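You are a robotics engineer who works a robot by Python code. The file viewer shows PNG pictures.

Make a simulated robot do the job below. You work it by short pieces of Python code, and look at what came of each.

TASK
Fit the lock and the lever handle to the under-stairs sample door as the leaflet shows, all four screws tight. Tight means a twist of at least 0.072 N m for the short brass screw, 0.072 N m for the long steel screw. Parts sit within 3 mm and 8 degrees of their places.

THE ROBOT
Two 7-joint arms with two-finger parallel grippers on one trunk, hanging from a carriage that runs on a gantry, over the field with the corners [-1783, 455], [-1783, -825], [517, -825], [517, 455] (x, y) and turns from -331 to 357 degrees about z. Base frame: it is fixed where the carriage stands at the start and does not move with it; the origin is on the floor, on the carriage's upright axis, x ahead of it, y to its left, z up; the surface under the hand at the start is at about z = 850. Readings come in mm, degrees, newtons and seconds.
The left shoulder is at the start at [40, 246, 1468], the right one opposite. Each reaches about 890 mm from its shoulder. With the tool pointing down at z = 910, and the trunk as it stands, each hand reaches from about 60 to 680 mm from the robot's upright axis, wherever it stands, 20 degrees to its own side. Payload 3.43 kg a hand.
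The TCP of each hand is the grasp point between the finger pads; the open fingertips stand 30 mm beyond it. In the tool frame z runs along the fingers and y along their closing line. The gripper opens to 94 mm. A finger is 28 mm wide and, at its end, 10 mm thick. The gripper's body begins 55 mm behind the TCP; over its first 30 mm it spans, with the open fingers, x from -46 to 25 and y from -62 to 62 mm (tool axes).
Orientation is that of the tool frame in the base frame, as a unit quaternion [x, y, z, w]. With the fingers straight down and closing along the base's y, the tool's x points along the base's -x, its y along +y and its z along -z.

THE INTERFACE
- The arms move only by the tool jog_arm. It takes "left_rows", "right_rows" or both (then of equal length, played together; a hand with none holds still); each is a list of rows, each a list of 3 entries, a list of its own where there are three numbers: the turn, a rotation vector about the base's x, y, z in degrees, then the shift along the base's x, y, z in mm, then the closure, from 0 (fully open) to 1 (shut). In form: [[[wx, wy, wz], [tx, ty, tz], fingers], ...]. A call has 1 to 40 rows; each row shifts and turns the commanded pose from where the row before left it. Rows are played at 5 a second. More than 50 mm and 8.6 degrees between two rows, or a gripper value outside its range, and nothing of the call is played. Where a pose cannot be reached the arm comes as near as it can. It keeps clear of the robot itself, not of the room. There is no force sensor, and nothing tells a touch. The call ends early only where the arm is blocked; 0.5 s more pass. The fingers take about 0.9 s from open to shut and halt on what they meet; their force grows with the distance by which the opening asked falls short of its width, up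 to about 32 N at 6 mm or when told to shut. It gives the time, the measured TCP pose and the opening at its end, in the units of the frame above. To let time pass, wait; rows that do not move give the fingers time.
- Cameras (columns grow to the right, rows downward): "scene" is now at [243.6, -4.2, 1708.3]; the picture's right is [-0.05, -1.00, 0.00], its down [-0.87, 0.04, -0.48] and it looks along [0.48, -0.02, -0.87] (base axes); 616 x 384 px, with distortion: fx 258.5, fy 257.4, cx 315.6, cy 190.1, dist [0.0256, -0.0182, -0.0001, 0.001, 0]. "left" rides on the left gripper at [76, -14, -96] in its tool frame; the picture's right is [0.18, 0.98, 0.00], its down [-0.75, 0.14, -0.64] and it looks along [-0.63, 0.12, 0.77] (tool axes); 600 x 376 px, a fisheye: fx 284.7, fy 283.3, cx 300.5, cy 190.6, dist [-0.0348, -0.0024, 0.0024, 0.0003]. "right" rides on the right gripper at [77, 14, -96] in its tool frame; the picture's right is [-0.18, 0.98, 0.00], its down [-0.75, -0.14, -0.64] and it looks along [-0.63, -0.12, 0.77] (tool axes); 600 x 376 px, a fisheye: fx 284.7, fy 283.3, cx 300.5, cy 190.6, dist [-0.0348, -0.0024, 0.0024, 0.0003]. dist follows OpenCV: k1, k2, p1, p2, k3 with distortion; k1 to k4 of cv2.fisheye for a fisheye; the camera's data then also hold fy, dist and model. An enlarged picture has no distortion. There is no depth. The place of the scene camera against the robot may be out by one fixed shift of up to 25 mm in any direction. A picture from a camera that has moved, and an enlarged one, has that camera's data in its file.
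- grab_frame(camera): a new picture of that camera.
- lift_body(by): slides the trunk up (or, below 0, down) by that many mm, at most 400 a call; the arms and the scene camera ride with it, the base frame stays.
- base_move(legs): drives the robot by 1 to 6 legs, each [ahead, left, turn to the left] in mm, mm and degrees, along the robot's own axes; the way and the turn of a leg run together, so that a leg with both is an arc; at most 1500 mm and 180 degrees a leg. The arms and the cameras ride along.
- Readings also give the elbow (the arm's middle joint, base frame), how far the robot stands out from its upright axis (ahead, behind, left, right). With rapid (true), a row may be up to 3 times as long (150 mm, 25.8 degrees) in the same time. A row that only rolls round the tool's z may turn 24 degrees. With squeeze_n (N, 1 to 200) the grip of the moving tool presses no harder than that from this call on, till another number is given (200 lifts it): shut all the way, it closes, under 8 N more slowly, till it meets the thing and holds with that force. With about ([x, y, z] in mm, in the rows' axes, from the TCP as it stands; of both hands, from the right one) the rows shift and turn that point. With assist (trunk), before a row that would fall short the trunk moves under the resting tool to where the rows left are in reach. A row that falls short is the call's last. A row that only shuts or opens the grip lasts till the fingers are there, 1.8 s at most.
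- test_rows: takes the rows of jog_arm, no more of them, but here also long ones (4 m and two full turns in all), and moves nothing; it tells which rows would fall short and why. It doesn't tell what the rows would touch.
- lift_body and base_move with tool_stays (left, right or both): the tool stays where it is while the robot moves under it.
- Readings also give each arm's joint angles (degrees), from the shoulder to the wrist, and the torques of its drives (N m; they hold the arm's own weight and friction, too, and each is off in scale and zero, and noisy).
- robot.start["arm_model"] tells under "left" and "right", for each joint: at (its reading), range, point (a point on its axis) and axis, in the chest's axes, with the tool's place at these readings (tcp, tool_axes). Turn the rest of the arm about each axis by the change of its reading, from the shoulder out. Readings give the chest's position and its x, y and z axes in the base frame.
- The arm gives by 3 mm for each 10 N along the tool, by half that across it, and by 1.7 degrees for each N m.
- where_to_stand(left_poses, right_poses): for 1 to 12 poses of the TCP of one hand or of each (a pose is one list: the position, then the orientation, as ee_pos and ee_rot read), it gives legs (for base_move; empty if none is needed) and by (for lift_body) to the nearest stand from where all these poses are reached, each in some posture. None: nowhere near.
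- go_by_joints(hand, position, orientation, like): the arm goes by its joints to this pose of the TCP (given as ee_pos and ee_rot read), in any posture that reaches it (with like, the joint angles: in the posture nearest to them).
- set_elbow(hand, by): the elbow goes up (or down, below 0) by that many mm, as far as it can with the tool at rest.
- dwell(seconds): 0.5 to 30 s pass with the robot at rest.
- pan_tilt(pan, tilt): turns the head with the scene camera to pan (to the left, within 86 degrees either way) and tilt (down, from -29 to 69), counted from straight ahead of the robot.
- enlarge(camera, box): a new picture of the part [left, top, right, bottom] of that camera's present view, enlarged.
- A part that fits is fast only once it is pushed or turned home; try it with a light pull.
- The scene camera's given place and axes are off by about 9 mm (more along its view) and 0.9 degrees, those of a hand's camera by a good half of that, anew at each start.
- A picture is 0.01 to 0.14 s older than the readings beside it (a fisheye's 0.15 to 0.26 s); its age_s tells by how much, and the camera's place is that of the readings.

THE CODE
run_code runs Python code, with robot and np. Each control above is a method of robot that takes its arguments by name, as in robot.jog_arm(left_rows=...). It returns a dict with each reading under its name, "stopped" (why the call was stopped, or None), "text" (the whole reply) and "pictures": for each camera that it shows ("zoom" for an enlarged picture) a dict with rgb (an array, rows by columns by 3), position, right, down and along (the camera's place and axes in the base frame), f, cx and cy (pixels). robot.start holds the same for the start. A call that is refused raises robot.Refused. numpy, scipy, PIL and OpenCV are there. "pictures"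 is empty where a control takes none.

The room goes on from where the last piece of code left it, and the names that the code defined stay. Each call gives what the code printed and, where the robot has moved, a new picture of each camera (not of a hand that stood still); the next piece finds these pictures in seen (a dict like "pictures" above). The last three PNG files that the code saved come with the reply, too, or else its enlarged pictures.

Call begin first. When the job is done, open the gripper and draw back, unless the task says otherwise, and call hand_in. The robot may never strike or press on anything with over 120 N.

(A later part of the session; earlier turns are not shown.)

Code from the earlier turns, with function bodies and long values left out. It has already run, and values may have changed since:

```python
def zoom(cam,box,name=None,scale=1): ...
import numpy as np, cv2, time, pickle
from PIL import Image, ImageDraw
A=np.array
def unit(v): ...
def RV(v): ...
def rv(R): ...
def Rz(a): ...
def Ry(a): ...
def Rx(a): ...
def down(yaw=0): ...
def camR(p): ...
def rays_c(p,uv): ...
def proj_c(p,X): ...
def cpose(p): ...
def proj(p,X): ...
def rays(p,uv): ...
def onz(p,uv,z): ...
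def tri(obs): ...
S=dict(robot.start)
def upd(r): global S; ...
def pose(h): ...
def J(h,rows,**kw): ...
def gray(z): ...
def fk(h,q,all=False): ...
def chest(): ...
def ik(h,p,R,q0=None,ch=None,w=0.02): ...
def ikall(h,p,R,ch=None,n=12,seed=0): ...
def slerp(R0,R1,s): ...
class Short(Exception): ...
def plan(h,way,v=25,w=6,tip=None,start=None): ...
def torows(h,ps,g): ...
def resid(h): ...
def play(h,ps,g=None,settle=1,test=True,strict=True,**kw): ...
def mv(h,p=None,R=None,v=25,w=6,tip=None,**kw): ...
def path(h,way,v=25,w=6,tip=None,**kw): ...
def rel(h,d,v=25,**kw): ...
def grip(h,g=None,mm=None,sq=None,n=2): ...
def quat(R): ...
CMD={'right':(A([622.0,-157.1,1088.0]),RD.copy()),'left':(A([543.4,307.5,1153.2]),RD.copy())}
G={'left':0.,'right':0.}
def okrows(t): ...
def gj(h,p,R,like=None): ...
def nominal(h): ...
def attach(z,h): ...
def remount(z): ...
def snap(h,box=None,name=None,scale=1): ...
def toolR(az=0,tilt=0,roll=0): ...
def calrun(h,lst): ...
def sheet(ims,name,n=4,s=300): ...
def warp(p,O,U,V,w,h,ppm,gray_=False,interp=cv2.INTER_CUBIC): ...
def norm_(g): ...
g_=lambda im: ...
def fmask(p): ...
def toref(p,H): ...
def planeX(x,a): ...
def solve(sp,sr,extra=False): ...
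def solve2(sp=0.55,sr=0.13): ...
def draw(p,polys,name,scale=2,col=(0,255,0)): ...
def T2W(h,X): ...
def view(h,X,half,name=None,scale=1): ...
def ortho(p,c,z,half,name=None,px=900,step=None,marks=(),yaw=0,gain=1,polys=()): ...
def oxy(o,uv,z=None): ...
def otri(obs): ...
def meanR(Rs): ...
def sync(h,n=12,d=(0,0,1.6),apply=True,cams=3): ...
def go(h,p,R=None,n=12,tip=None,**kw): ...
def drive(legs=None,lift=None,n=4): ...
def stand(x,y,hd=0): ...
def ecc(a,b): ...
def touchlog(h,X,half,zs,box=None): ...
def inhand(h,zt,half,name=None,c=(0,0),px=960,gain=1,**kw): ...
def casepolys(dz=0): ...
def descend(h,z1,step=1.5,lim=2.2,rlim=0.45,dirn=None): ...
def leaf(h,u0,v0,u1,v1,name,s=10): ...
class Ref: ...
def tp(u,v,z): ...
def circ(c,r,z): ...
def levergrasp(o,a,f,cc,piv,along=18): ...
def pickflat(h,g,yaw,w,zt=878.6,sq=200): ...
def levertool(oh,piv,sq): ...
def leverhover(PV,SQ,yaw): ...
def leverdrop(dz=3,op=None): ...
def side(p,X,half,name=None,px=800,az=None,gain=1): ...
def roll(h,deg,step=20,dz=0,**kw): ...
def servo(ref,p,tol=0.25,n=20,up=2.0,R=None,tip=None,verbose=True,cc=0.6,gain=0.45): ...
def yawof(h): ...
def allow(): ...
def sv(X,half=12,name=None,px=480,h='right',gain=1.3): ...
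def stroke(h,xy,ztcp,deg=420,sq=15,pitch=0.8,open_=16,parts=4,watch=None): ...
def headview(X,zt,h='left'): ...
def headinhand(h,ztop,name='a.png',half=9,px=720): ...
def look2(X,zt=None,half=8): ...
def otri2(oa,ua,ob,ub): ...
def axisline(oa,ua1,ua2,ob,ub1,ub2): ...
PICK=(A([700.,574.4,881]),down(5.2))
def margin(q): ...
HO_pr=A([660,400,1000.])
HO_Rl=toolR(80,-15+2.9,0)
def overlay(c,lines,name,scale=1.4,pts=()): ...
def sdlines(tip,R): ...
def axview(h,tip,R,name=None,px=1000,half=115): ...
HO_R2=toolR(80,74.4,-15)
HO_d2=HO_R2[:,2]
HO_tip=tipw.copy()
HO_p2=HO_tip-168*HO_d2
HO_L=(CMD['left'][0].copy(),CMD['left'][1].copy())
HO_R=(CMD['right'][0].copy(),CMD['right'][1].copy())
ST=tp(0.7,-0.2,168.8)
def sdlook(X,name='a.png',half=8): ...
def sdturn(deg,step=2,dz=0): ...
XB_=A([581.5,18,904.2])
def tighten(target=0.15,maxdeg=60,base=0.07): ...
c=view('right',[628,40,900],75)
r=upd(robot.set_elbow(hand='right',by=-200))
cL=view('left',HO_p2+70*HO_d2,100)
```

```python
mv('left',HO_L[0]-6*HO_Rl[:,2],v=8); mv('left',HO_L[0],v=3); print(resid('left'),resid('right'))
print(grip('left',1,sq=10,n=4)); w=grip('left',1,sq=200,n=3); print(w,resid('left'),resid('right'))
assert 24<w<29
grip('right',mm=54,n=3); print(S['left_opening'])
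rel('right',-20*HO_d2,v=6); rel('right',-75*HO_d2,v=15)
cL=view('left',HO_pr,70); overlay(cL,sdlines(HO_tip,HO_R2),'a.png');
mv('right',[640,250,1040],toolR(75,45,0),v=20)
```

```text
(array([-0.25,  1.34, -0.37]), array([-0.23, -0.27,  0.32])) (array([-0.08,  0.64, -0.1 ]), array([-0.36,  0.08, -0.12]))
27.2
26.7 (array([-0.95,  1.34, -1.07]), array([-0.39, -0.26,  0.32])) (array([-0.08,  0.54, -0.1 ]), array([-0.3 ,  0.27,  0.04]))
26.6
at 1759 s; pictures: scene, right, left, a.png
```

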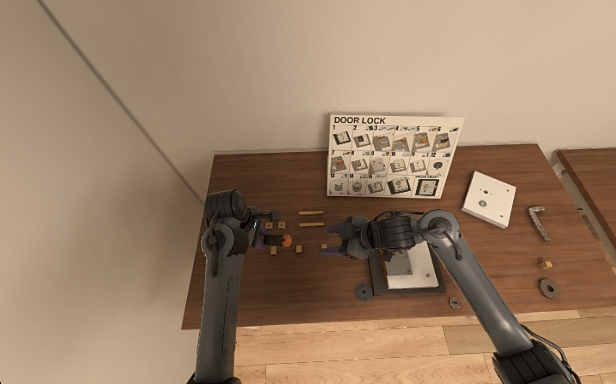

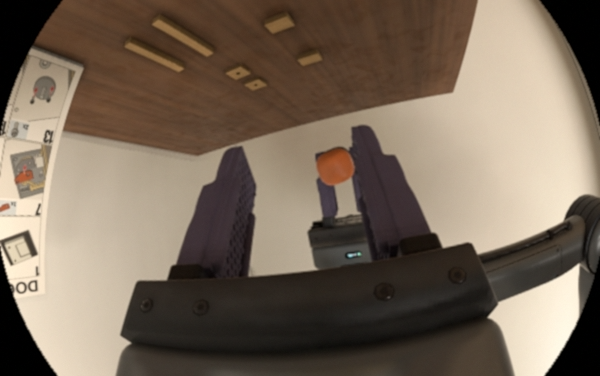

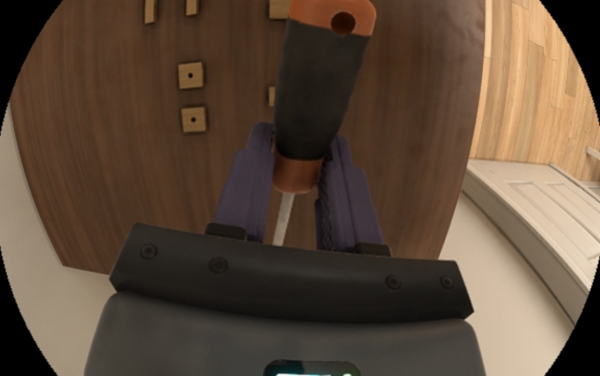

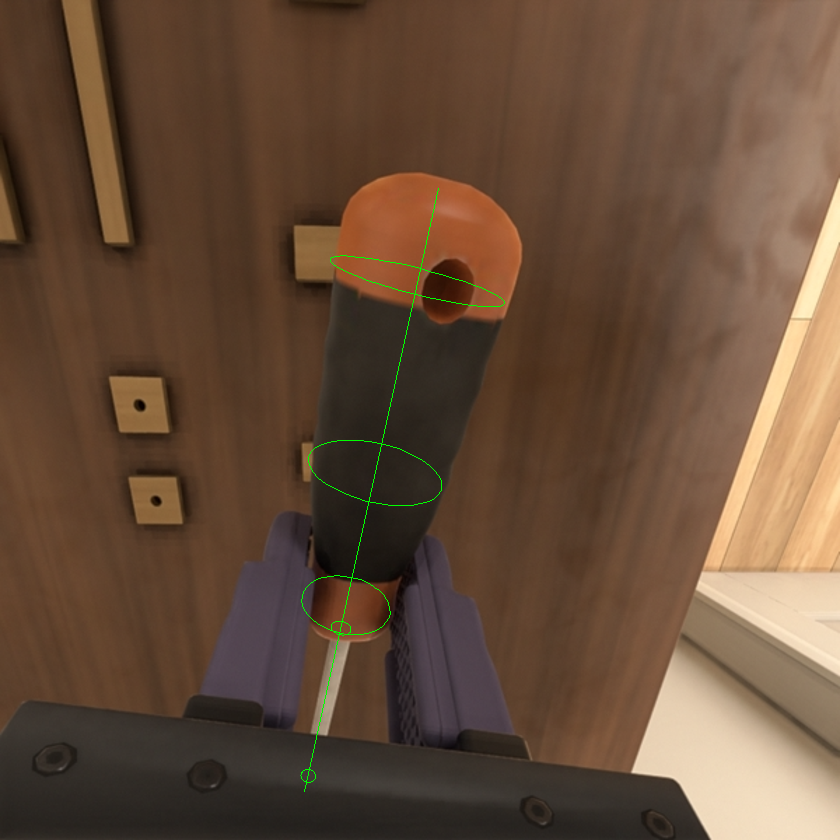

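```python
mv('left',[680,500,1000],down(45),v=12,w=5)
mv('left',[700,574.4,950],PICK[1],v=15,w=5)
print(go('left',[700,574.4,895],PICK[1],v=10))
descend('left',880.6,step=1.8)
grip('left',mm=32,n=3); grip('left',mm=46,n=2)
rel('left',[0,0,15],v=4); rel('left',[0,0,80],v=15)
o=ortho(view('left',[690,575,868],120),(700,575),865,130,'a.png',px=780,gain=1.4)
```

```text
(array([-0.54, -0.23,  0.07]), array([-0.54,  0.11,  0.2 ]))
893.2 [-0.5  0.1  0.3] [0. 0. 0.]
891.4 [0.3 0.4 1.3] [0. 0. 0.]
889.6 [-0.8  0.6  0.9] [0. 0. 0.]
887.8 [ 0.  -0.4 -0.7] [ 0.01 -0.11 -0.23]
886.0 [-1.3 -0.7 -0.3] [ 0.01 -0.11 -0.11]
884.2 [ 0.1  1.7 -0.3] [ 0.    0.   -0.11]
882.4 [-0.1  0.2  1.7] [ 0.01 -0.11 -0.11]
880.6 [0.7 0.9 2. ] [ 0.01 -0.11 -0.11]
at 1782 s; pictures: scene, left, a.png
```

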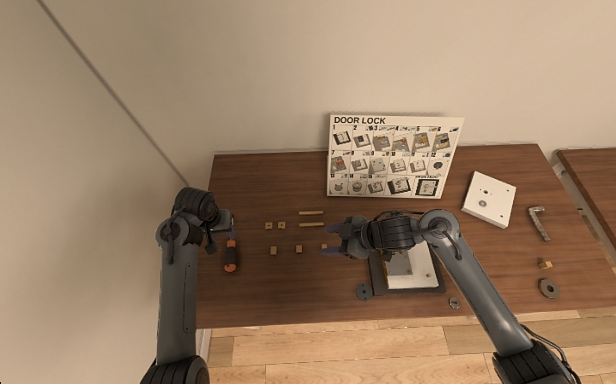

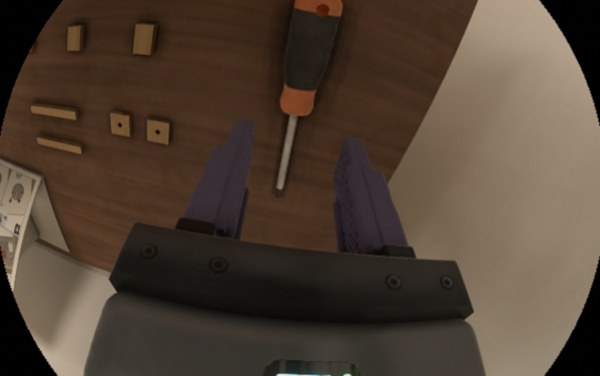

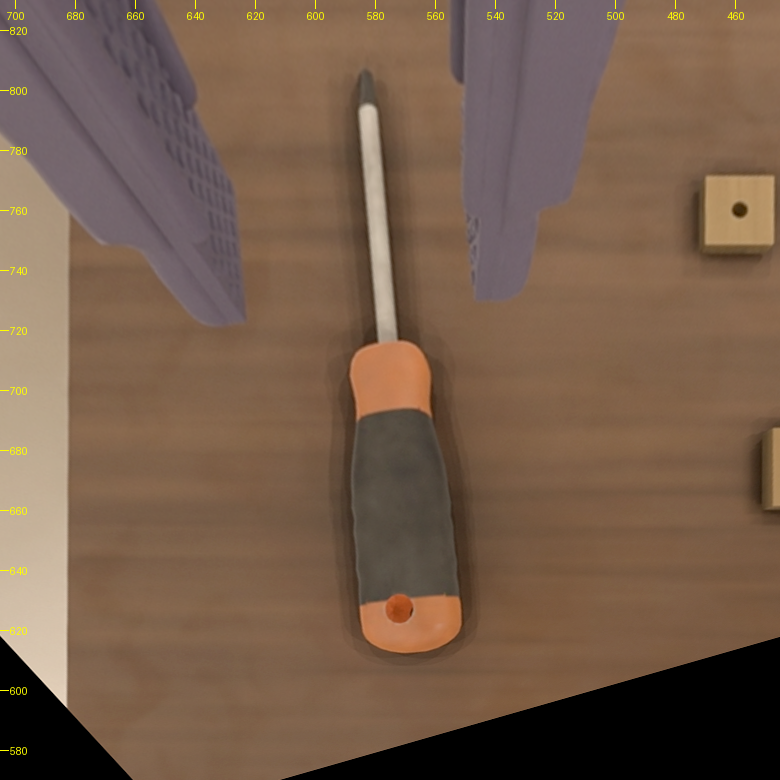

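```python
mv('left',[620,510,1020],toolR(0,35,0),v=20)
mv('right',[620,110,1020],toolR(0,35,0),v=20)
stand(300,-330)
print(CMD['left'][0],CMD['right'][0])
grip('left',0,n=1); grip('right',0,n=2)
r=upd(robot.pan_tilt(pan=0,tilt=62))
mv('right',[800,-420,1000],toolR(20,20,0),v=20)
print(go('right',[840,-350,985],toolR(0,10,0),v=15))
cP1=view('right',[860,-330,870],150); oP1=ortho(cP1,(860,-330),870,140,'a.png',px=1120,gain=1.2)
```

```text
drive None [299.6, -324.6, 0.8] [302.3, -322.7, 1466.2] []
[ 730.25 -116.28 1020.85] [ 735.52 -515.75 1021.02]
(array([-0.4 ,  0.77, -0.68]), array([-0.02,  0.03,  0.18]))
at 1810 s; pictures: scene, right, left, a.png
```

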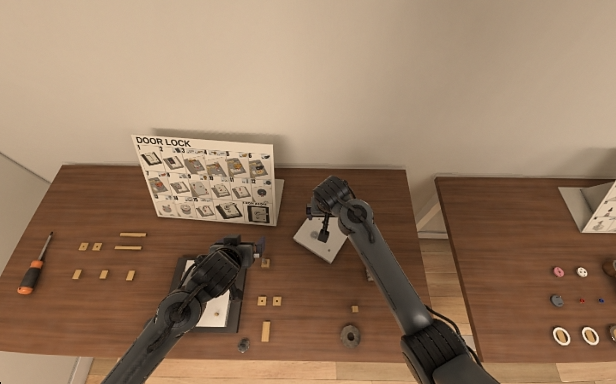

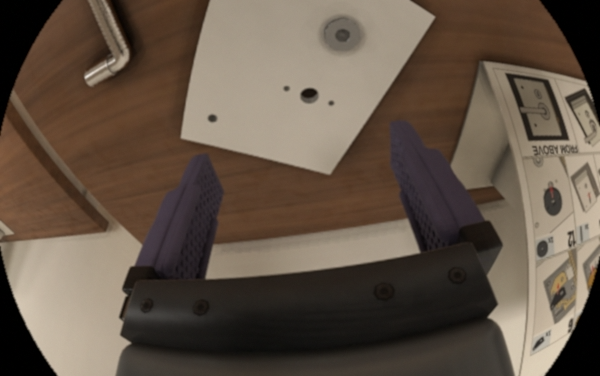

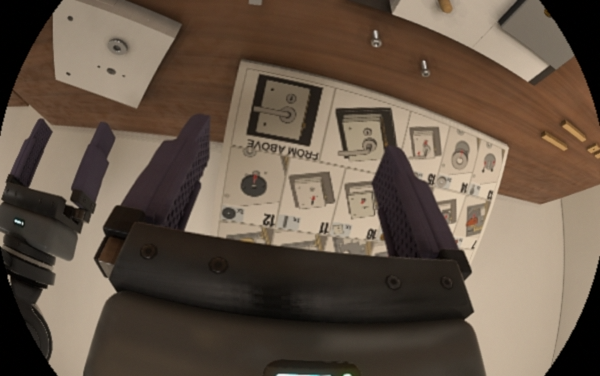

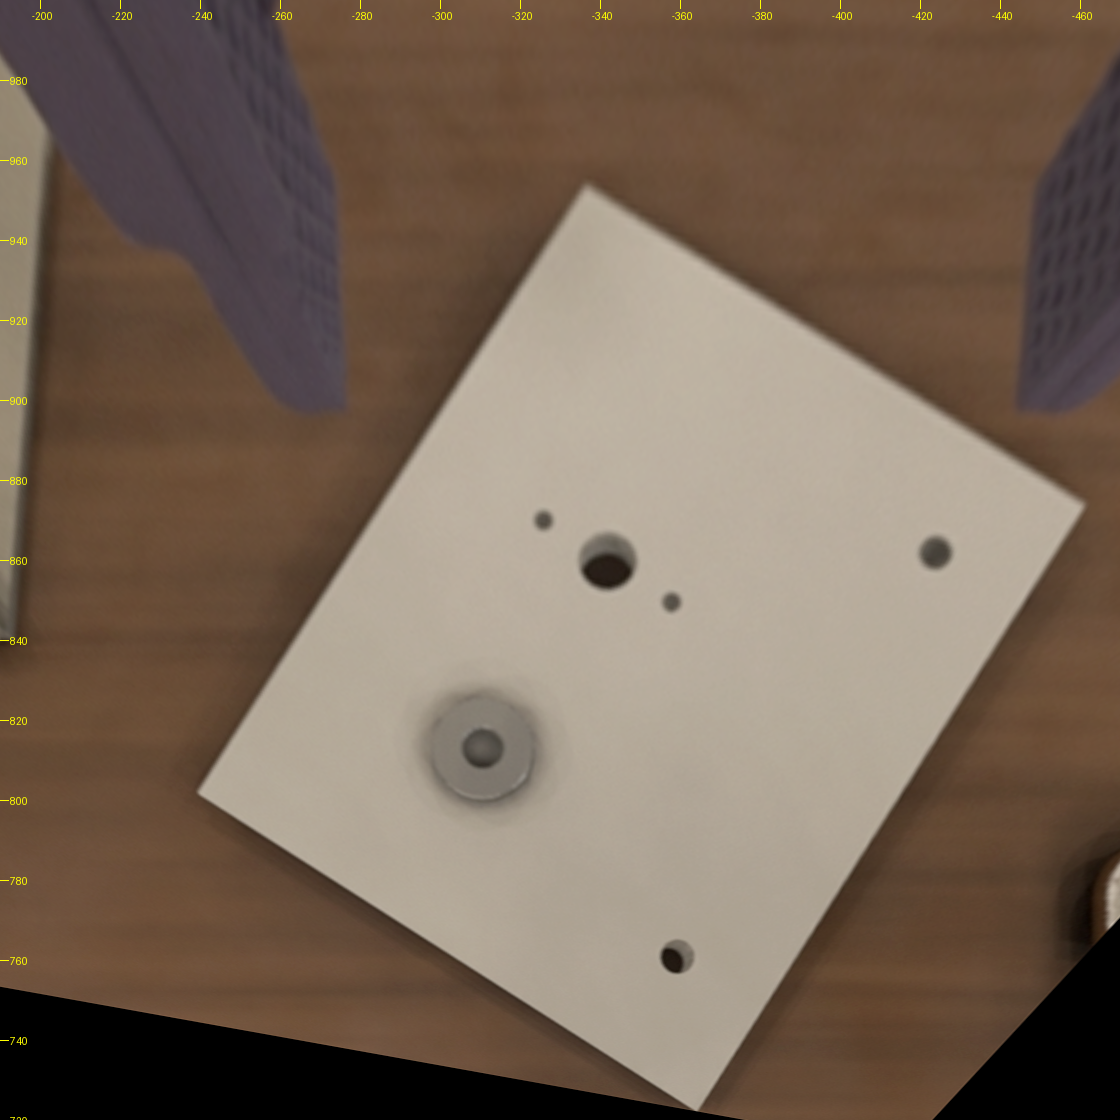

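```python
print(go('right',[760,-420,960],toolR(30,20,0),v=15))
cP2=view('right',[840,-350,870],150); oP2=ortho(cP2,(840,-350),870,140,'a.png',px=1120,gain=1.2)
s=side(cP2,A([762,-302,862]),90,'b.png',900,gain=1.2,az=-32.5)
import dis
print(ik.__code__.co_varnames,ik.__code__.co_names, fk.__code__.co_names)
print(seen['scene'].keys())
sc=attach(dict(seen['scene']),'scene') if False else seen['scene']
print(onz(sc,(330,168),850),onz(sc,(405,170),850))
```

```text
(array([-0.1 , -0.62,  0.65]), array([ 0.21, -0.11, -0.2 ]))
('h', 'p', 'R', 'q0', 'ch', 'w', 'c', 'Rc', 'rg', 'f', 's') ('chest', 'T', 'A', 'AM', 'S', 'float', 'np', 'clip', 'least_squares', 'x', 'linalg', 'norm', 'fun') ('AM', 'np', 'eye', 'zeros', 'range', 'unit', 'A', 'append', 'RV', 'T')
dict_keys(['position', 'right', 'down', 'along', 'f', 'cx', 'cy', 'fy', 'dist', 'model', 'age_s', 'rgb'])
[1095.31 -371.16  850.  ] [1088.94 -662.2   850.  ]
at 1820 s; pictures: scene, right, a.png, b.png
```

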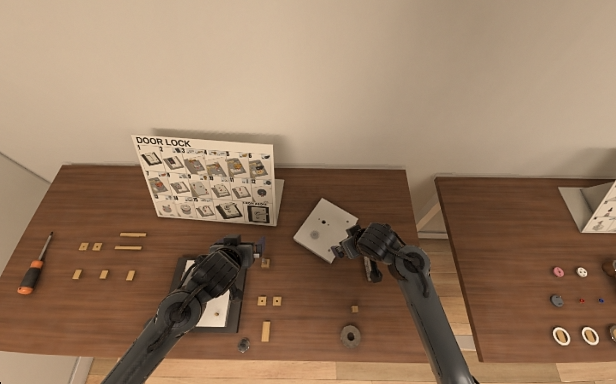

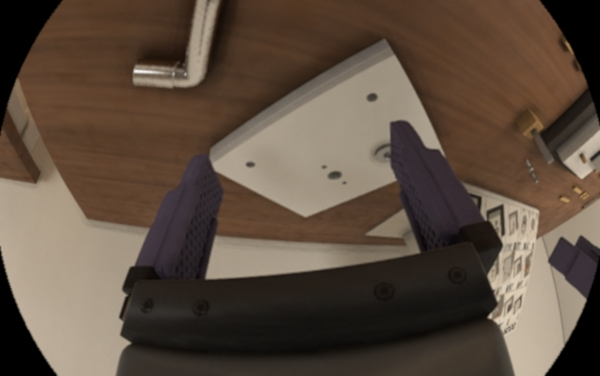

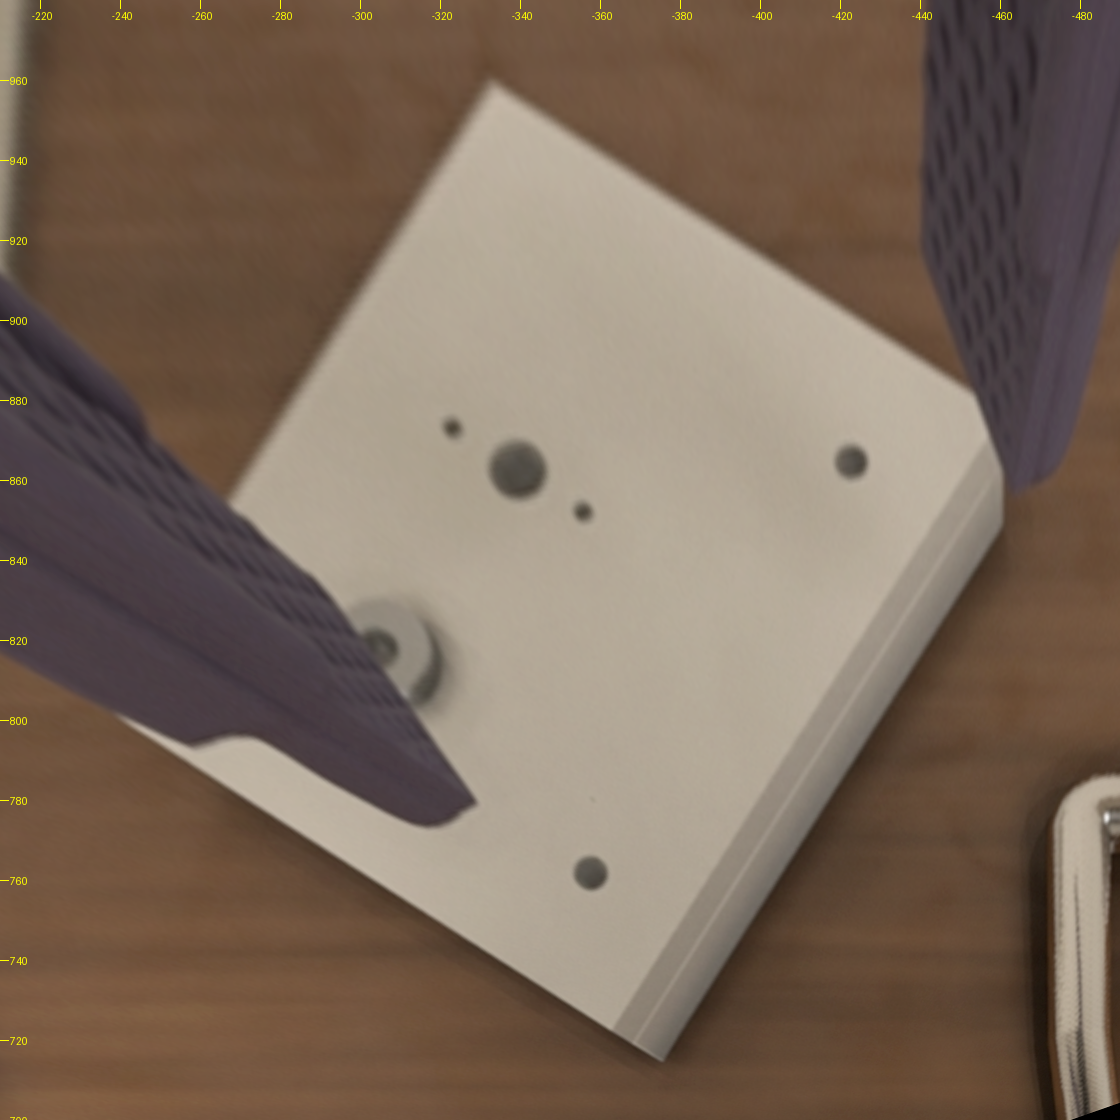

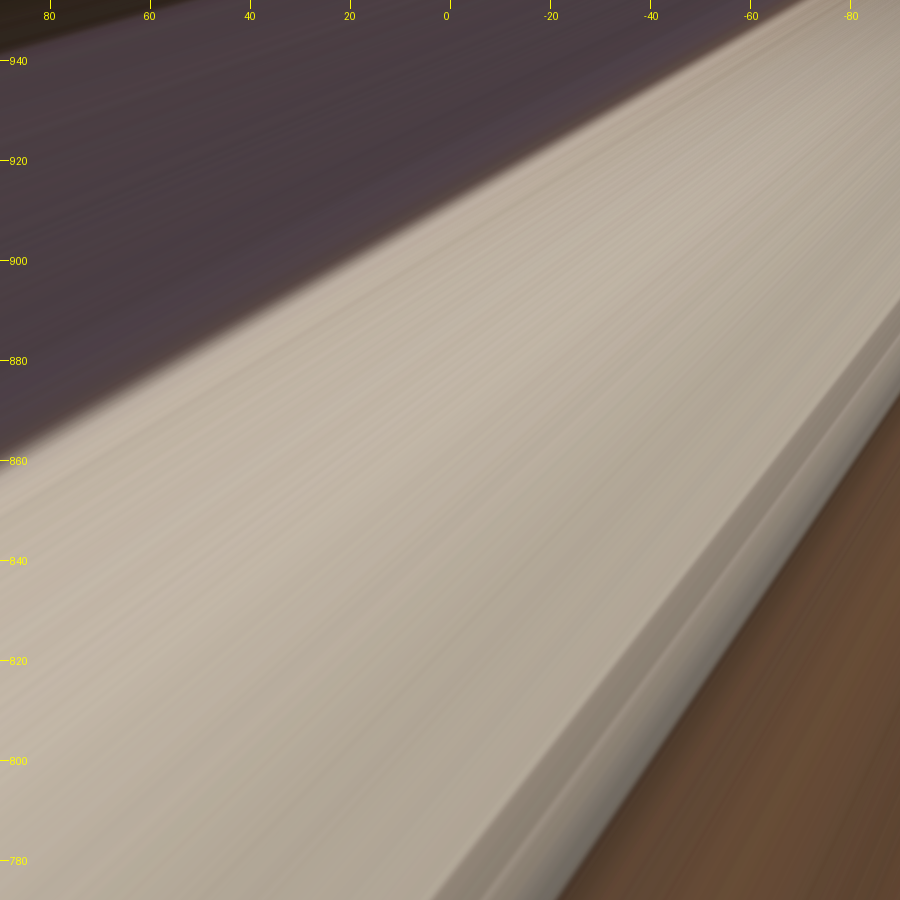

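```python
for nm,ua,ub in [('dowelfar',(935,552),(851,461)),('dowelnear',(677,956),(591,872)),('spindle',(608,561),(518,469)),('s1',(543,520),(452,427)),('s2',(671,602),(583,511)),('P1',(586,182),(492,79)),('P3',(697,1111),(612,1030)),('boss',(482,748),(378,648))]:
    print(nm,otri2(oP1,ua,oP2,ub))
print(oxy(oP2,(663,1061),850))
print(chest())
def chs(bx,by,hd): return (A([bx,by,1467.]),Rz(hd))
def panelhands(c,yaw,z,gap=104):
    e=Rz(yaw)@[1,0,0]; c=A([c[0],c[1],z]); return (c-gap*e,down(yaw)),(c+gap*e,down(yaw+180))
WP=[((838,-350),-32.5,883),((780,-300),-10,965),((700,-150),0,965),((628,9),0,965),((628,9),0,923)]
res=[]
for hd in [0,20,40,60]:
  for bx in [230,280,330,380]:
    for by in [-380,-320,-260,-200,-140]:
        m=99; qs={'left':A([20,-5,0,80,0,-90,0.]),'right':A([20,-5,0,80,0,-90,120.])}; Q=[]
        for c,yw,z in WP:
            for h,(p,R) in zip(['left','right'],panelhands(c,yw,z)):
                q,e=ik(h,p,R,q0=qs[h],ch=chs(bx,by,hd)); qs[h]=q; m=min(m,margin(q) if e<0.5 else -e); Q.append(q.round())
            if m<0: break
        if m>0: res.append((m,hd,bx,by,Q))
res.sort(key=lambda r:-r[0])
for r in res[:8]: print(r[:4])
if res: print(A(res[0][4]))
```

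```text
dowelfar (array([ 861.07, -423.14,  872.24]), np.float64(0.9355995626823055))
dowelnear (array([ 760.82, -359.02,  871.8 ]), np.float64(0.07508125741116635))
spindle (array([ 858.07, -342.08,  873.24]), np.float64(0.5260198262765646))
s1 (array([ 868.05, -326.11,  873.43]), np.float64(0.5626027667731434))
s2 (array([ 848.26, -357.65,  872.82]), np.float64(0.6408427711608321))
P1 (array([ 950.28, -336.84,  874.51]), np.float64(1.1267474329383464))
P3 (array([ 722.19, -363.94,  871.23]), np.float64(0.47981626888777307))
boss (array([ 810.76, -311.52,  876.75]), np.float64(0.33896314705248015))
[ 721.95 -364.25  850.  ]
(array([ 302.3, -322.9, 1466.6]), array([[ 1.  , -0.01,  0.  ],
       [ 0.01,  1.  ,  0.  ],
       [ 0.  ,  0.  ,  1.  ]]))
at 1820 s; pictures: none, as the robot has not moved
```

```python
def tryst(bx,by,hd,WP,show=True,seed=None):
    m=99; qs=seed or {'left':A([20,-5,0,80,0,-90,0.]),'right':A([20,-5,0,80,0,-90,120.])}; qs=dict(qs)
    for c,yw,z in WP:
        row=[]
        for h,(p,R) in zip(['left','right'],panelhands(c,yw,z)):
            q,e=ik(h,p,R,q0=qs[h],ch=chs(bx,by,hd)); qs[h]=q; m=min(m,margin(q) if e<0.5 else -e); row+=[q.round(),round(float(e),1)]
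        if show: print(c,*row)
    return m
print(tryst(330,-260,20,WP))
print(tryst(330,-260,20,WP,seed={'left':A([20,-5,0,80,0,-90,0.]),'right':A([20,-5,0,80,0,-90,-120.])}))
print(tryst(280,-260,40,WP,seed={'left':A([20,-5,0,80,0,-90,0.]),'right':A([20,-5,0,80,0,-90,-120.])}))
```

```text
(838, -350) [ 24. -22. -48.  43. -18. -74.  16.] 0.1 [ 24.  -5.  16.  59.  49. -75. 171.] 0.0
(780, -300) [  8. -12. -51.  82.  -9. -96.  31.] 0.0 [ 16.   3. -14.  81.  52. -98. 171.] 0.0
(700, -150) [ -8.   5. -40. 108.  -8. -99.  28.] 0.0 [ 21.  -8. -35.  71.  64. -96. 171.] 0.0
(628, 9) [-26.   3.  -9. 122. -11. -96.   0.] 0.0 [ 24. -22. -45.  59.  76. -92. 171.] 49.4
(628, 9) [-25.   5. -10. 115. -10. -89.   2.] 0.0 [ 19. -22. -40.  61.  70. -86. 171.] 70.0
-69.97180447686388
(838, -350) [ 24. -22. -48.  43. -18. -74.  16.] 0.1 [  16.    4.   11.   66.   -8.  -82. -131.] 0.0
(780, -300) [  8. -12. -51.  82.  -9. -96.  31.] 0.0 [  12.   -1.    4.   85.  -16.  -97. -138.] 0.0
(700, -150) [ -8.   5. -40. 108.  -8. -99.  28.] 0.0 [  14.   -6.  -19.   81.  -13.  -96. -127.] 0.0
(628, 9) [-26.   3.  -9. 122. -11. -96.   0.] 0.0 [  25.  -19.  -35.   58.   -4.  -89. -116.] 0.0
(628, 9) [-25.   5. -10. 115. -10. -89.   2.] 0.0 [  27.  -20.  -35.   49.   -4.  -81. -116.] 0.0
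1.0000000000006786
(838, -350) [ 23. -22. -65.  50. -25. -66.  19.] 96.5 [   9.    8.   38.   72.  -10.  -84. -136.] 0.0
(780, -300) [ 13. -22. -62.  66. -11. -88.  25.] 35.0 [   7.    1.   31.   92.  -18.  -99. -143.] 0.0
(700, -150) [  6.  -9. -50.  86. -11. -97.  22.] 0.0 [   7.   -2.    5.   91.  -15.  -98. -130.] 0.0
(628, 9) [  -4.   -1.  -26.  102.  -17. -100.    3.] 0.0 [  19.   -6.  -16.   75.   -8.  -94. -115.] 0.0
(628, 9) [ -3.   1. -27.  95. -17. -93.   4.] 0.0 [  19.   -6.  -17.   67.   -7.  -87. -115.] 0.0
-96.5268655290664
at 1820 s; pictures: none, as the robot has not moved
```

```python
seed={'left':A([20,-5,0,80,0,-90,0.]),'right':A([20,-5,0,80,0,-90,-120.])}
res=[]
for hd in [0,10,20,30]:
  for bx in [330,360,390,420]:
    for by in [-300,-260,-220,-180]:
        res.append((round(tryst(bx,by,hd,WP,False,seed),1),hd,bx,by))
res.sort(key=lambda r:-r[0]); print(res[:14])
tryst(res[0][2],res[0][3],res[0][1],WP,True,seed)
```

```text
[(np.float64(7.0), 30, 420, -300), (np.float64(6.4), 10, 420, -180), (np.float64(6.2), 20, 420, -220), (np.float64(5.8), 20, 420, -260), (np.float64(5.7), 30, 390, -300), (np.float64(5.6), 30, 420, -260), (np.float64(5.2), 10, 420, -220), (np.float64(5.1), 0, 420, -180), (np.float64(5.0), 20, 390, -260), (np.float64(3.8), 10, 390, -220), (np.float64(3.7), 20, 360, -260), (np.float64(3.3), 10, 390, -180), (np.float64(3.0), 0, 390, -180), (np.float64(2.4), 20, 390, -220)]
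(838, -350) [  9. -13. -57.  67.  -4. -83.   0.] 0.0 [  -5.   -1.   17.   92.   -5.  -86. -129.] 0.0
(780, -300) [  2.  -2. -64.  96.   6. -99.  18.] 0.0 [  -7.   -2.    4.  106.  -12. -100. -133.] 0.0
(700, -150) [-11.  16. -50. 117.  10. -98.  12.] 0.0 [   2.   -3.  -24.   96.  -10.  -99. -117.] 0.0
(628, 9) [-32.   7. -10. 126.   9. -94. -26.] 0.0 [  18.  -16.  -40.   69.   -2.  -93. -105.] 0.0
(628, 9) [-31.   5.  -9. 119.   8. -87. -27.] 0.0 [  18.  -16.  -40.   62.   -2.  -86. -105.] 0.0
at 1820 s; pictures: none, as the robot has not moved
```

```python
mv('right',[700,-530,1020],toolR(0,35,0),v=20)
mv('left',[680,-130,1020],toolR(0,35,0),v=20)
bx,by,bh=S['robot x, y, heading']; d=Rz(-bh)@[405-bx,-250-by,0]
drive([[float(d[0]),float(d[1]),0.0],[0,0,20-bh]])
print(CMD['left'][0],CMD['right'][0],S['stands out'])
```

```text
drive None [409.3, -246.7, 19.5] [408.1, -247.3, 1465.3] []
[ 702.73   58.15 1019.08] [ 853.   -313.18 1019.2 ] [426.0, 94.0, 535.0, 498.0]
at 1830 s; pictures: scene, right, left
```

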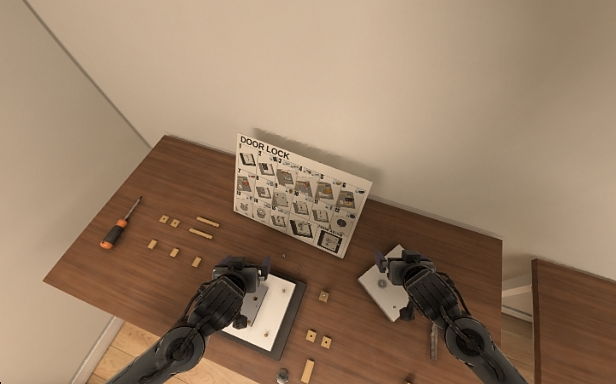

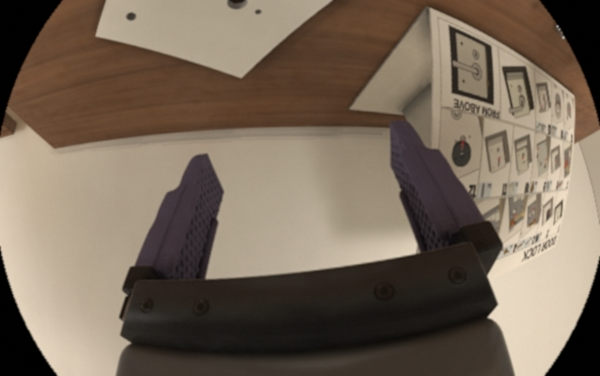

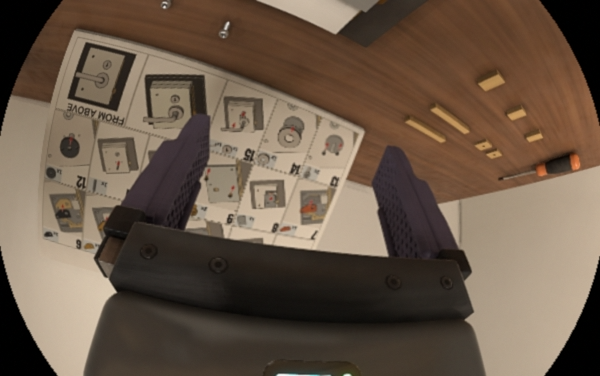

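```python
def rowsof(h,ps,g):
    p0,R0=CMD[h]; rows=[]
    for p,R in ps:
        rows.append([[float(a) for a in rv(R@R0.T)],[float(a) for a in (p-p0)],float(g)]); p0,R0=p,R
    return rows
print(rv(Rz(10)),G)
def play2(PL,PR,settle=1,test=True):
    PL=list(PL)+[PL[-1]]*settle; PR=list(PR)+[PR[-1]]*settle
    for i in range(0,len(PL),38):
        a,b=PL[i:i+38],PR[i:i+38]; rl=rowsof('left',a,G['left']); rr=rowsof('right',b,G['right'])
        if test:
            t=robot.test_rows(left_rows=rl,right_rows=rr)['text']
            if 'fall short' in t: raise Short(t)
        r=upd(robot.jog_arm(left_rows=rl,right_rows=rr))
        CMD['left']=(a[-1][0].copy(),a[-1][1].copy()); CMD['right']=(b[-1][0].copy(),b[-1][1].copy())
        bad=[l for l in r['text'].split('\n') if 'short' in l or 'out of reach' in l or 'blocked' in l]
        if r['stopped'] or bad: raise Short('STOP %s %s'%(r['stopped'],bad))
def hands(P):
    (pl,Rl),(pr,Rr)=panelhands(P[:2],P[2],P[3],P[4]); return (pl,Rl),(pr,Rr)
def mv2(P,v=5,w=1.5,**kw):
    """P = x,y,yaw,z(TCP),half gap"""
    global PAN
    P=A(P,float); d=P-PAN; n=int(max(1,np.ceil(max(np.linalg.norm(d[[0,1,3]])/v,abs(d[2])/w,abs(d[4])/v))))
    Hs=[hands(PAN+d*i/n) for i in range(1,n+1)]
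    play2([x[0] for x in Hs],[x[1] for x in Hs],**kw); PAN=P
def res2():
    e=Rz(PAN[2])@[1,0,0]; l,r=resid('left'),resid('right'); M=Rz(-PAN[2])
    return np.r_[M@l[0],M@r[0]].round(1), np.r_[M@l[1],M@r[1]].round(2)
mv('right',[850,-320,975],down(60),v=15,w=6); mv('right',[850,-330,970],down(150),v=15,w=8); mv('right',[850,-330,970],down(180),w=8); print(S['right_joint angles'])
mv('left',[524,9,965],down(0),v=20); print(S['left_joint angles'])
mv('right',[764,-190,965],v=15); mv('right',[732,9,965],v=15); print(S['right_joint angles'])
print(go('left',[520,9,965]),go('right',[736,9,965]))
PAN=A([628,9,0,965,108.])
```

```text
[ 0.  0. 10.] {'left': 0.0, 'right': 0.0}
[-2.7, -12.0, 16.2, 104.5, -52.0, -103.6, -125.9]
[-39.5, -2.5, 2.0, 130.1, -37.2, -90.7, 14.3]
Traceback (most recent call last):
  File "code164", line 31, in <module>
    mv('right',[764,-190,965],v=15); mv('right',[732,9,965],v=15); print(S['right_joint angles'])
                                     ~~^^^^^^^^^^^^^^^^^^^^^^^^^^
Short: test: right hand would fall short: row 11, 12, 13, 14 (row 11: the arm would meet the robot's body; short by 15.0 mm and 0.0 degrees; another posture of the arm reaches the last pose; with assist the robot looks for a place from which the rows are in reach)
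at 1843 s; pictures: scene, right, left
```

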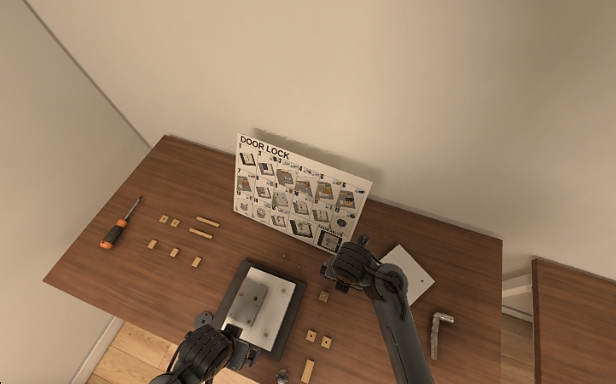

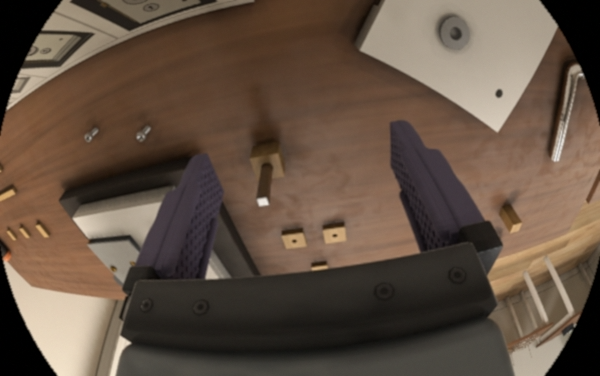

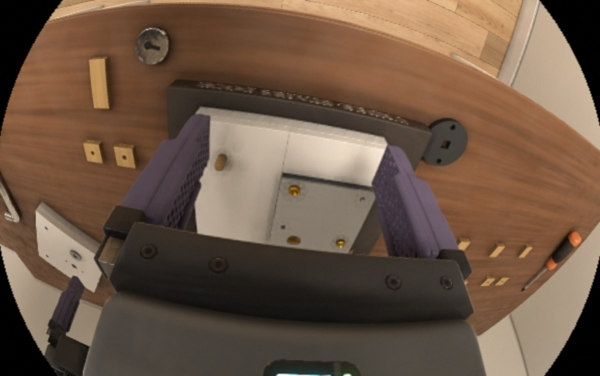

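```python
print(S['right_joint angles'],S['right_elbow'],S['left_elbow'])
r=upd(robot.set_elbow(hand='right',by=60)); print(r['stopped'],S['right_joint angles'],S['right_elbow'])
print(robot.test_rows(right_rows=[[[0,0,0],[-32,199,0],0]])['text'])
```

```text
[-5.7, -8.4, -12.7, 102.0, -49.1, -102.4, -99.6] [510.1, -414.1, 1129.6] [188.6, -78.8, 1184.5]
None [9.1, 10.4, -54.3, 99.4, 65.7, -104.7, -171.1] [608.1, -473.9, 1136.1]
right hand would fall short: row 1 (row 1: the arm would meet the robot's body; short by 61.0 mm and 0.0 degrees; another posture of the arm reaches the last pose; with assist the robot looks for a place from which the rows are in reach)
at 1846 s; pictures: scene
```

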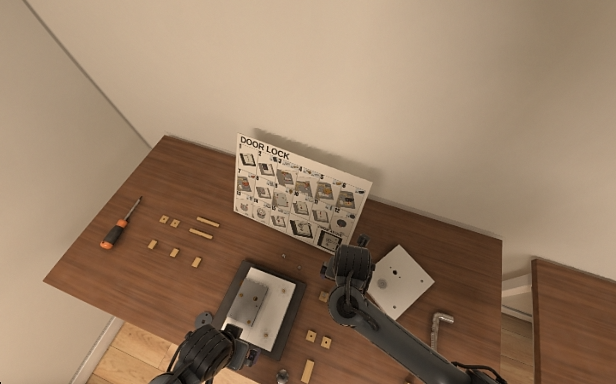

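```python
r=upd(robot.set_elbow(hand='right',by=-25)); print(r['stopped'],S['right_joint angles'],S['right_elbow'])
def rob2w(x,y):
    bx,by,bh=S['robot x, y, heading']; return (A([bx,by,0])+Rz(bh)@[x,y,0])[:2]
bh=S['robot x, y, heading'][2]
c=rob2w(450,0); print(c)
# take the clamp posture 50 mm short of the leaflet: drive back first
bx,by,bh=S['robot x, y, heading']; d=Rz(-bh)@[330-bx,-400-by,0]
mv('left',[560,9,1000],toolR(0,10,0),v=15); mv('right',[780,-190,985],v=10)
drive([[float(d[0]),float(d[1]),0.0]])
bh=S['robot x, y, heading'][2]; c=rob2w(450,0); PAN=A([c[0],c[1],bh-50,975,115.]); (pl,Rl),(pr,Rr)=hands(PAN); print(pl,pr)
mv('right',pr,Rr,v=15,w=5); print(S['right_joint angles'])
mv('left',pl,Rl,v=15,w=5); print(S['left_joint angles'])
```

```text
None [9.1, 10.3, -54.3, 99.4, 65.4, -104.8, -170.9] [610.3, -475.4, 1138.2]
[833.49 -96.49]
drive None [330.1, -401.9, 19.8] [331.3, -401.2, 1465.6] []
[ 653.8  -192.12  975.  ] [ 852.59 -307.82  975.  ]
[21.3, -6.2, -24.9, 73.3, 35.9, -96.4, -140.4]
[-3.5, 1.1, -24.1, 104.8, -3.3, -101.0, -22.6]
at 1863 s; pictures: scene, right, left
```

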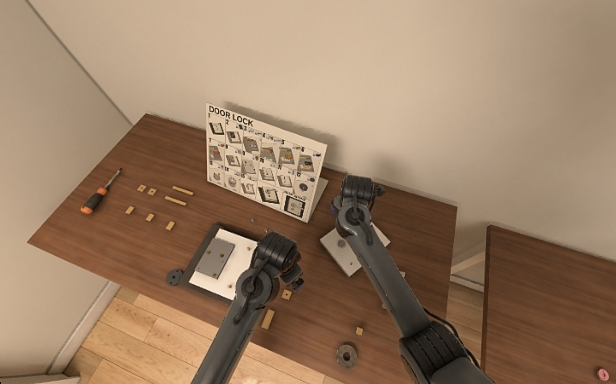

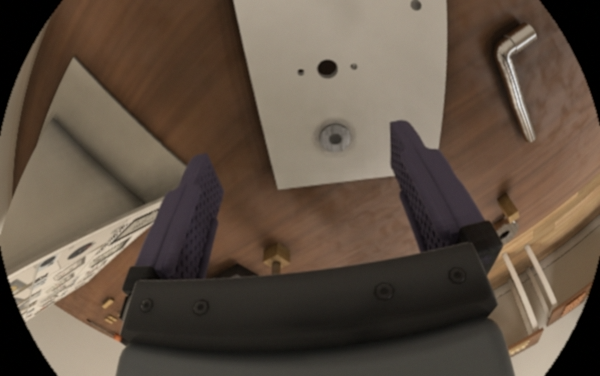

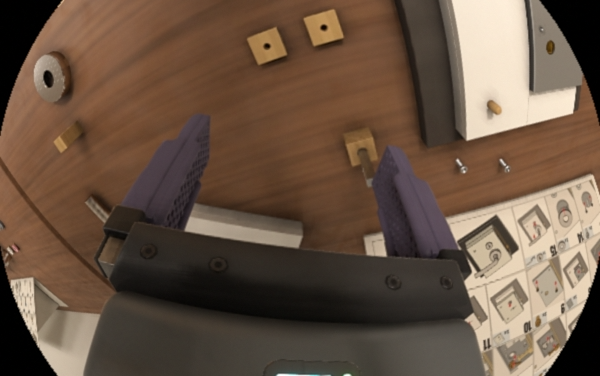

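```python
def drive2(x,y,hd,syn=True):
    """translate, then turn; both hands ride along"""
    global PAN
    bx,by,bh=S['robot x, y, heading']; d=Rz(-bh)@[x-bx,y-by,0]; legs=[]
    if np.linalg.norm(d)>1: legs.append([float(d[0]),float(d[1]),0.0])
    if abs(hd-bh)>0.3: legs.append([0.0,0.0,float(hd-bh)])
    r=upd(robot.base_move(legs=legs)); print('drive',r['stopped'],r['robot x, y, heading'],[l for l in r['text'].split('\n') if 'short' in l or 'bump' in l])
    (pl,Rl),(pr,Rr)=pose('left'),pose('right'); c=(pl+pr)/2; d=pr-pl
    PAN=A([c[0],c[1],np.degrees(np.arctan2(d[1],d[0])),c[2],PAN[4]]); CMD['left'],CMD['right']=hands(PAN); print(PAN,np.linalg.norm(d)/2)
def sync2(n=10,apply=True):
    E=[];F=[]
    for i in range(n):
        H=hands(PAN+[0,0,0,1.6*((i+1)%2),0]); play2([H[0]],[H[1]],test=False)
        E.append([resid('left')[0],resid('right')[0]]); F.append([resid('left')[1],resid('right')[1]])
    E=np.mean(E,0); F=np.mean(F,0)
    if apply:
        for k,h in enumerate(['left','right']): CMD[h]=(CMD[h][0]+E[k],RV(F[k])@CMD[h][1])
    return E,F
cs=view('left',[717,-158,890],45); s=side(cs,A([717,-158,890]),45,'b.png',600,gain=1.3)
drive2(339,-336,50)
print(sync2()); mv2([628,9,0,960,112],v=8); print(sync2()); mv2([628,9,0,945,112],v=5)
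print(S['left_joint angles'],S['right_joint angles'])
dL=ortho(view('left',[560,9,890],110),(590,9),890.5,95,None,px=950,gain=1.0)
dR=ortho(view('right',[700,9,890],110),(670,9),890.5,95,None,px=950,gain=1.0)
Image.fromarray(dL['rgb']).save('a.png'); Image.fromarray(dR['rgb']).save('c.png')
```

```text
drive None [341.2, -334.5, 50.1] []
[626.85   8.6    0.25 974.95 115.  ] 114.15110599551804
(array([[0.22, 0.81, 0.43],
       [0.02, 0.04, 1.15]]), array([[ 0.34, -0.11,  0.09],
       [ 0.11,  0.34,  0.09]]))
(array([[ 0.76, -0.5 , -1.21],
       [-0.16,  0.15, -0.46]]), array([[-0.22,  0.17, -0.11],
       [-0.17, -0.23, -0.11]]))
[-2.9, 1.8, -26.1, 100.0, 1.3, -96.4, -25.6] [20.3, -8.3, -21.8, 68.7, 33.0, -90.7, -139.3]
at 1880 s; pictures: scene, right, left, b.png, a.png, c.png
```

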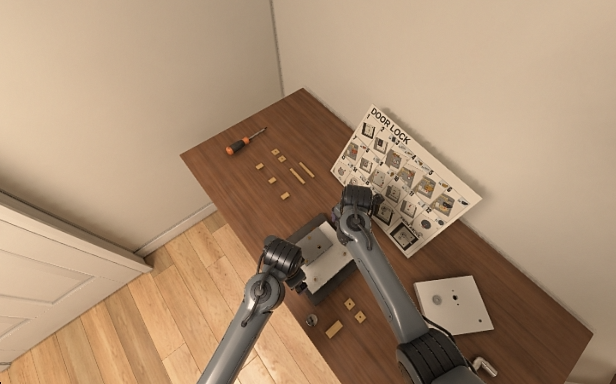

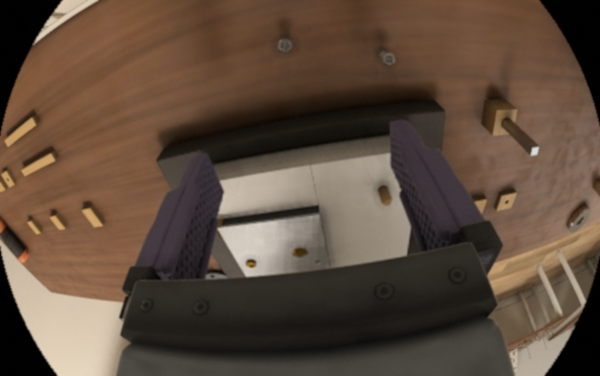

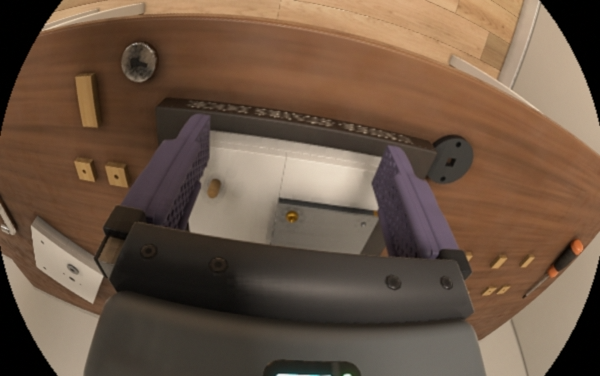

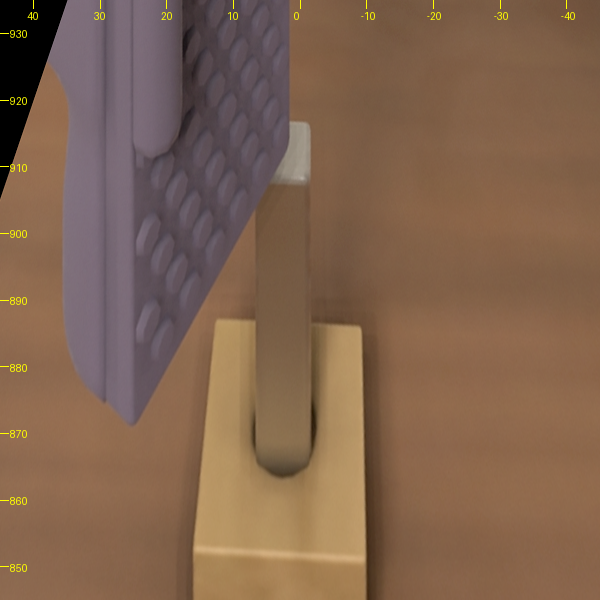

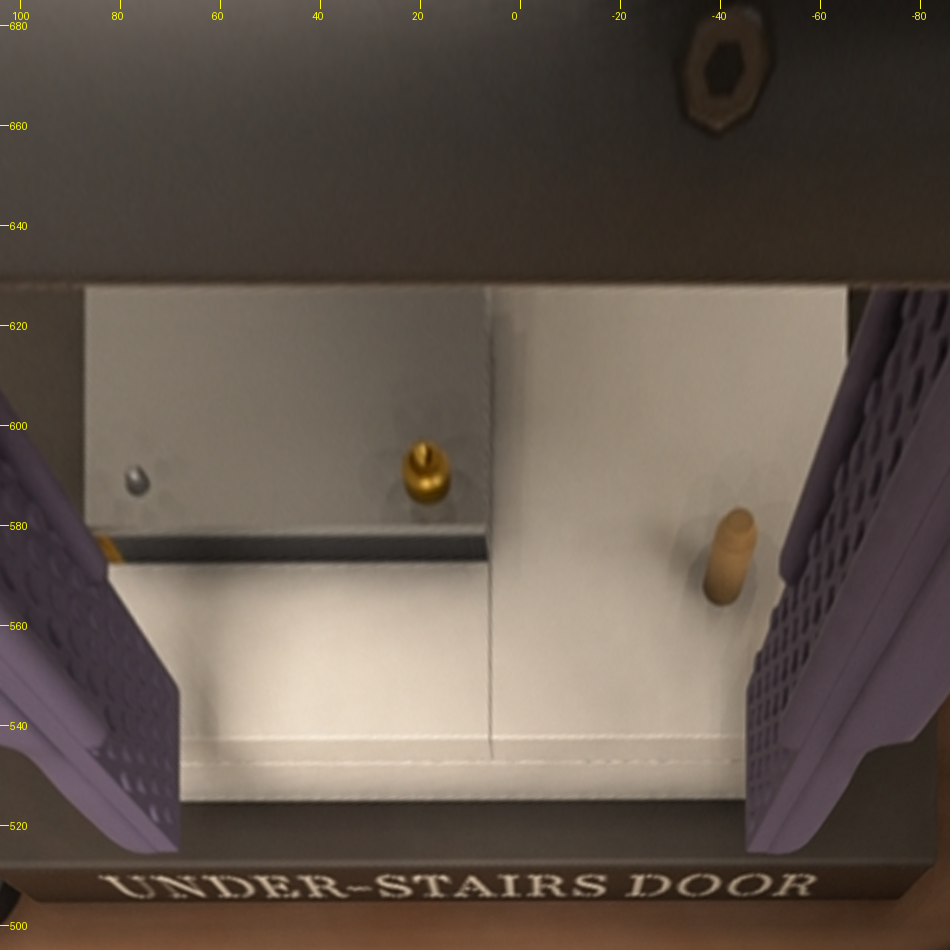

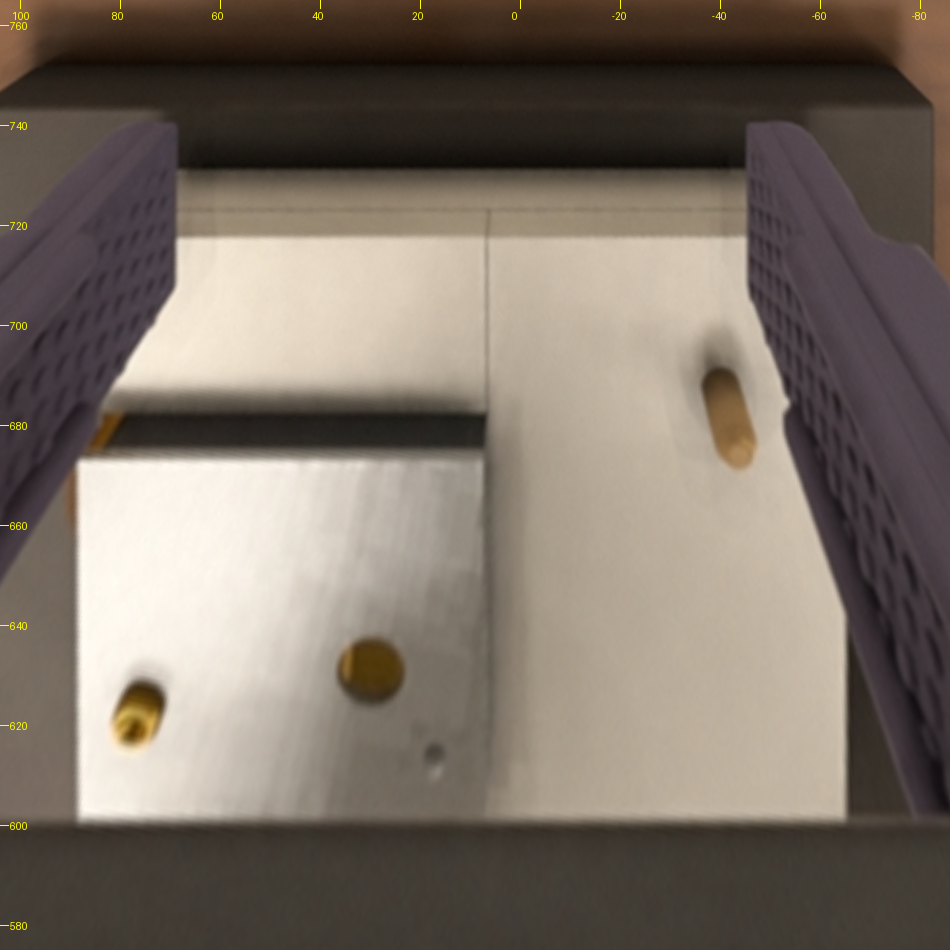

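```python
DOW=A([[567.7,-40.4],[688,-39.9]])
sc1=zoom('scene',[320,90,500,270],'a.png',1.5)
mv2([628,9,0,975,112],v=8)
drive2(290,-430,50)
sc2=zoom('scene',[280,60,460,240],'b.png',1.5)
print(sc1['rgb'].shape)
```

```text
drive None [290.1, -427.3, 50.1] []
[580.   -84.     0.31 974.25 112.  ] 110.40490251795885
(385, 616, 3)
at 1882 s; pictures: scene, right, left, a.png, b.png
```

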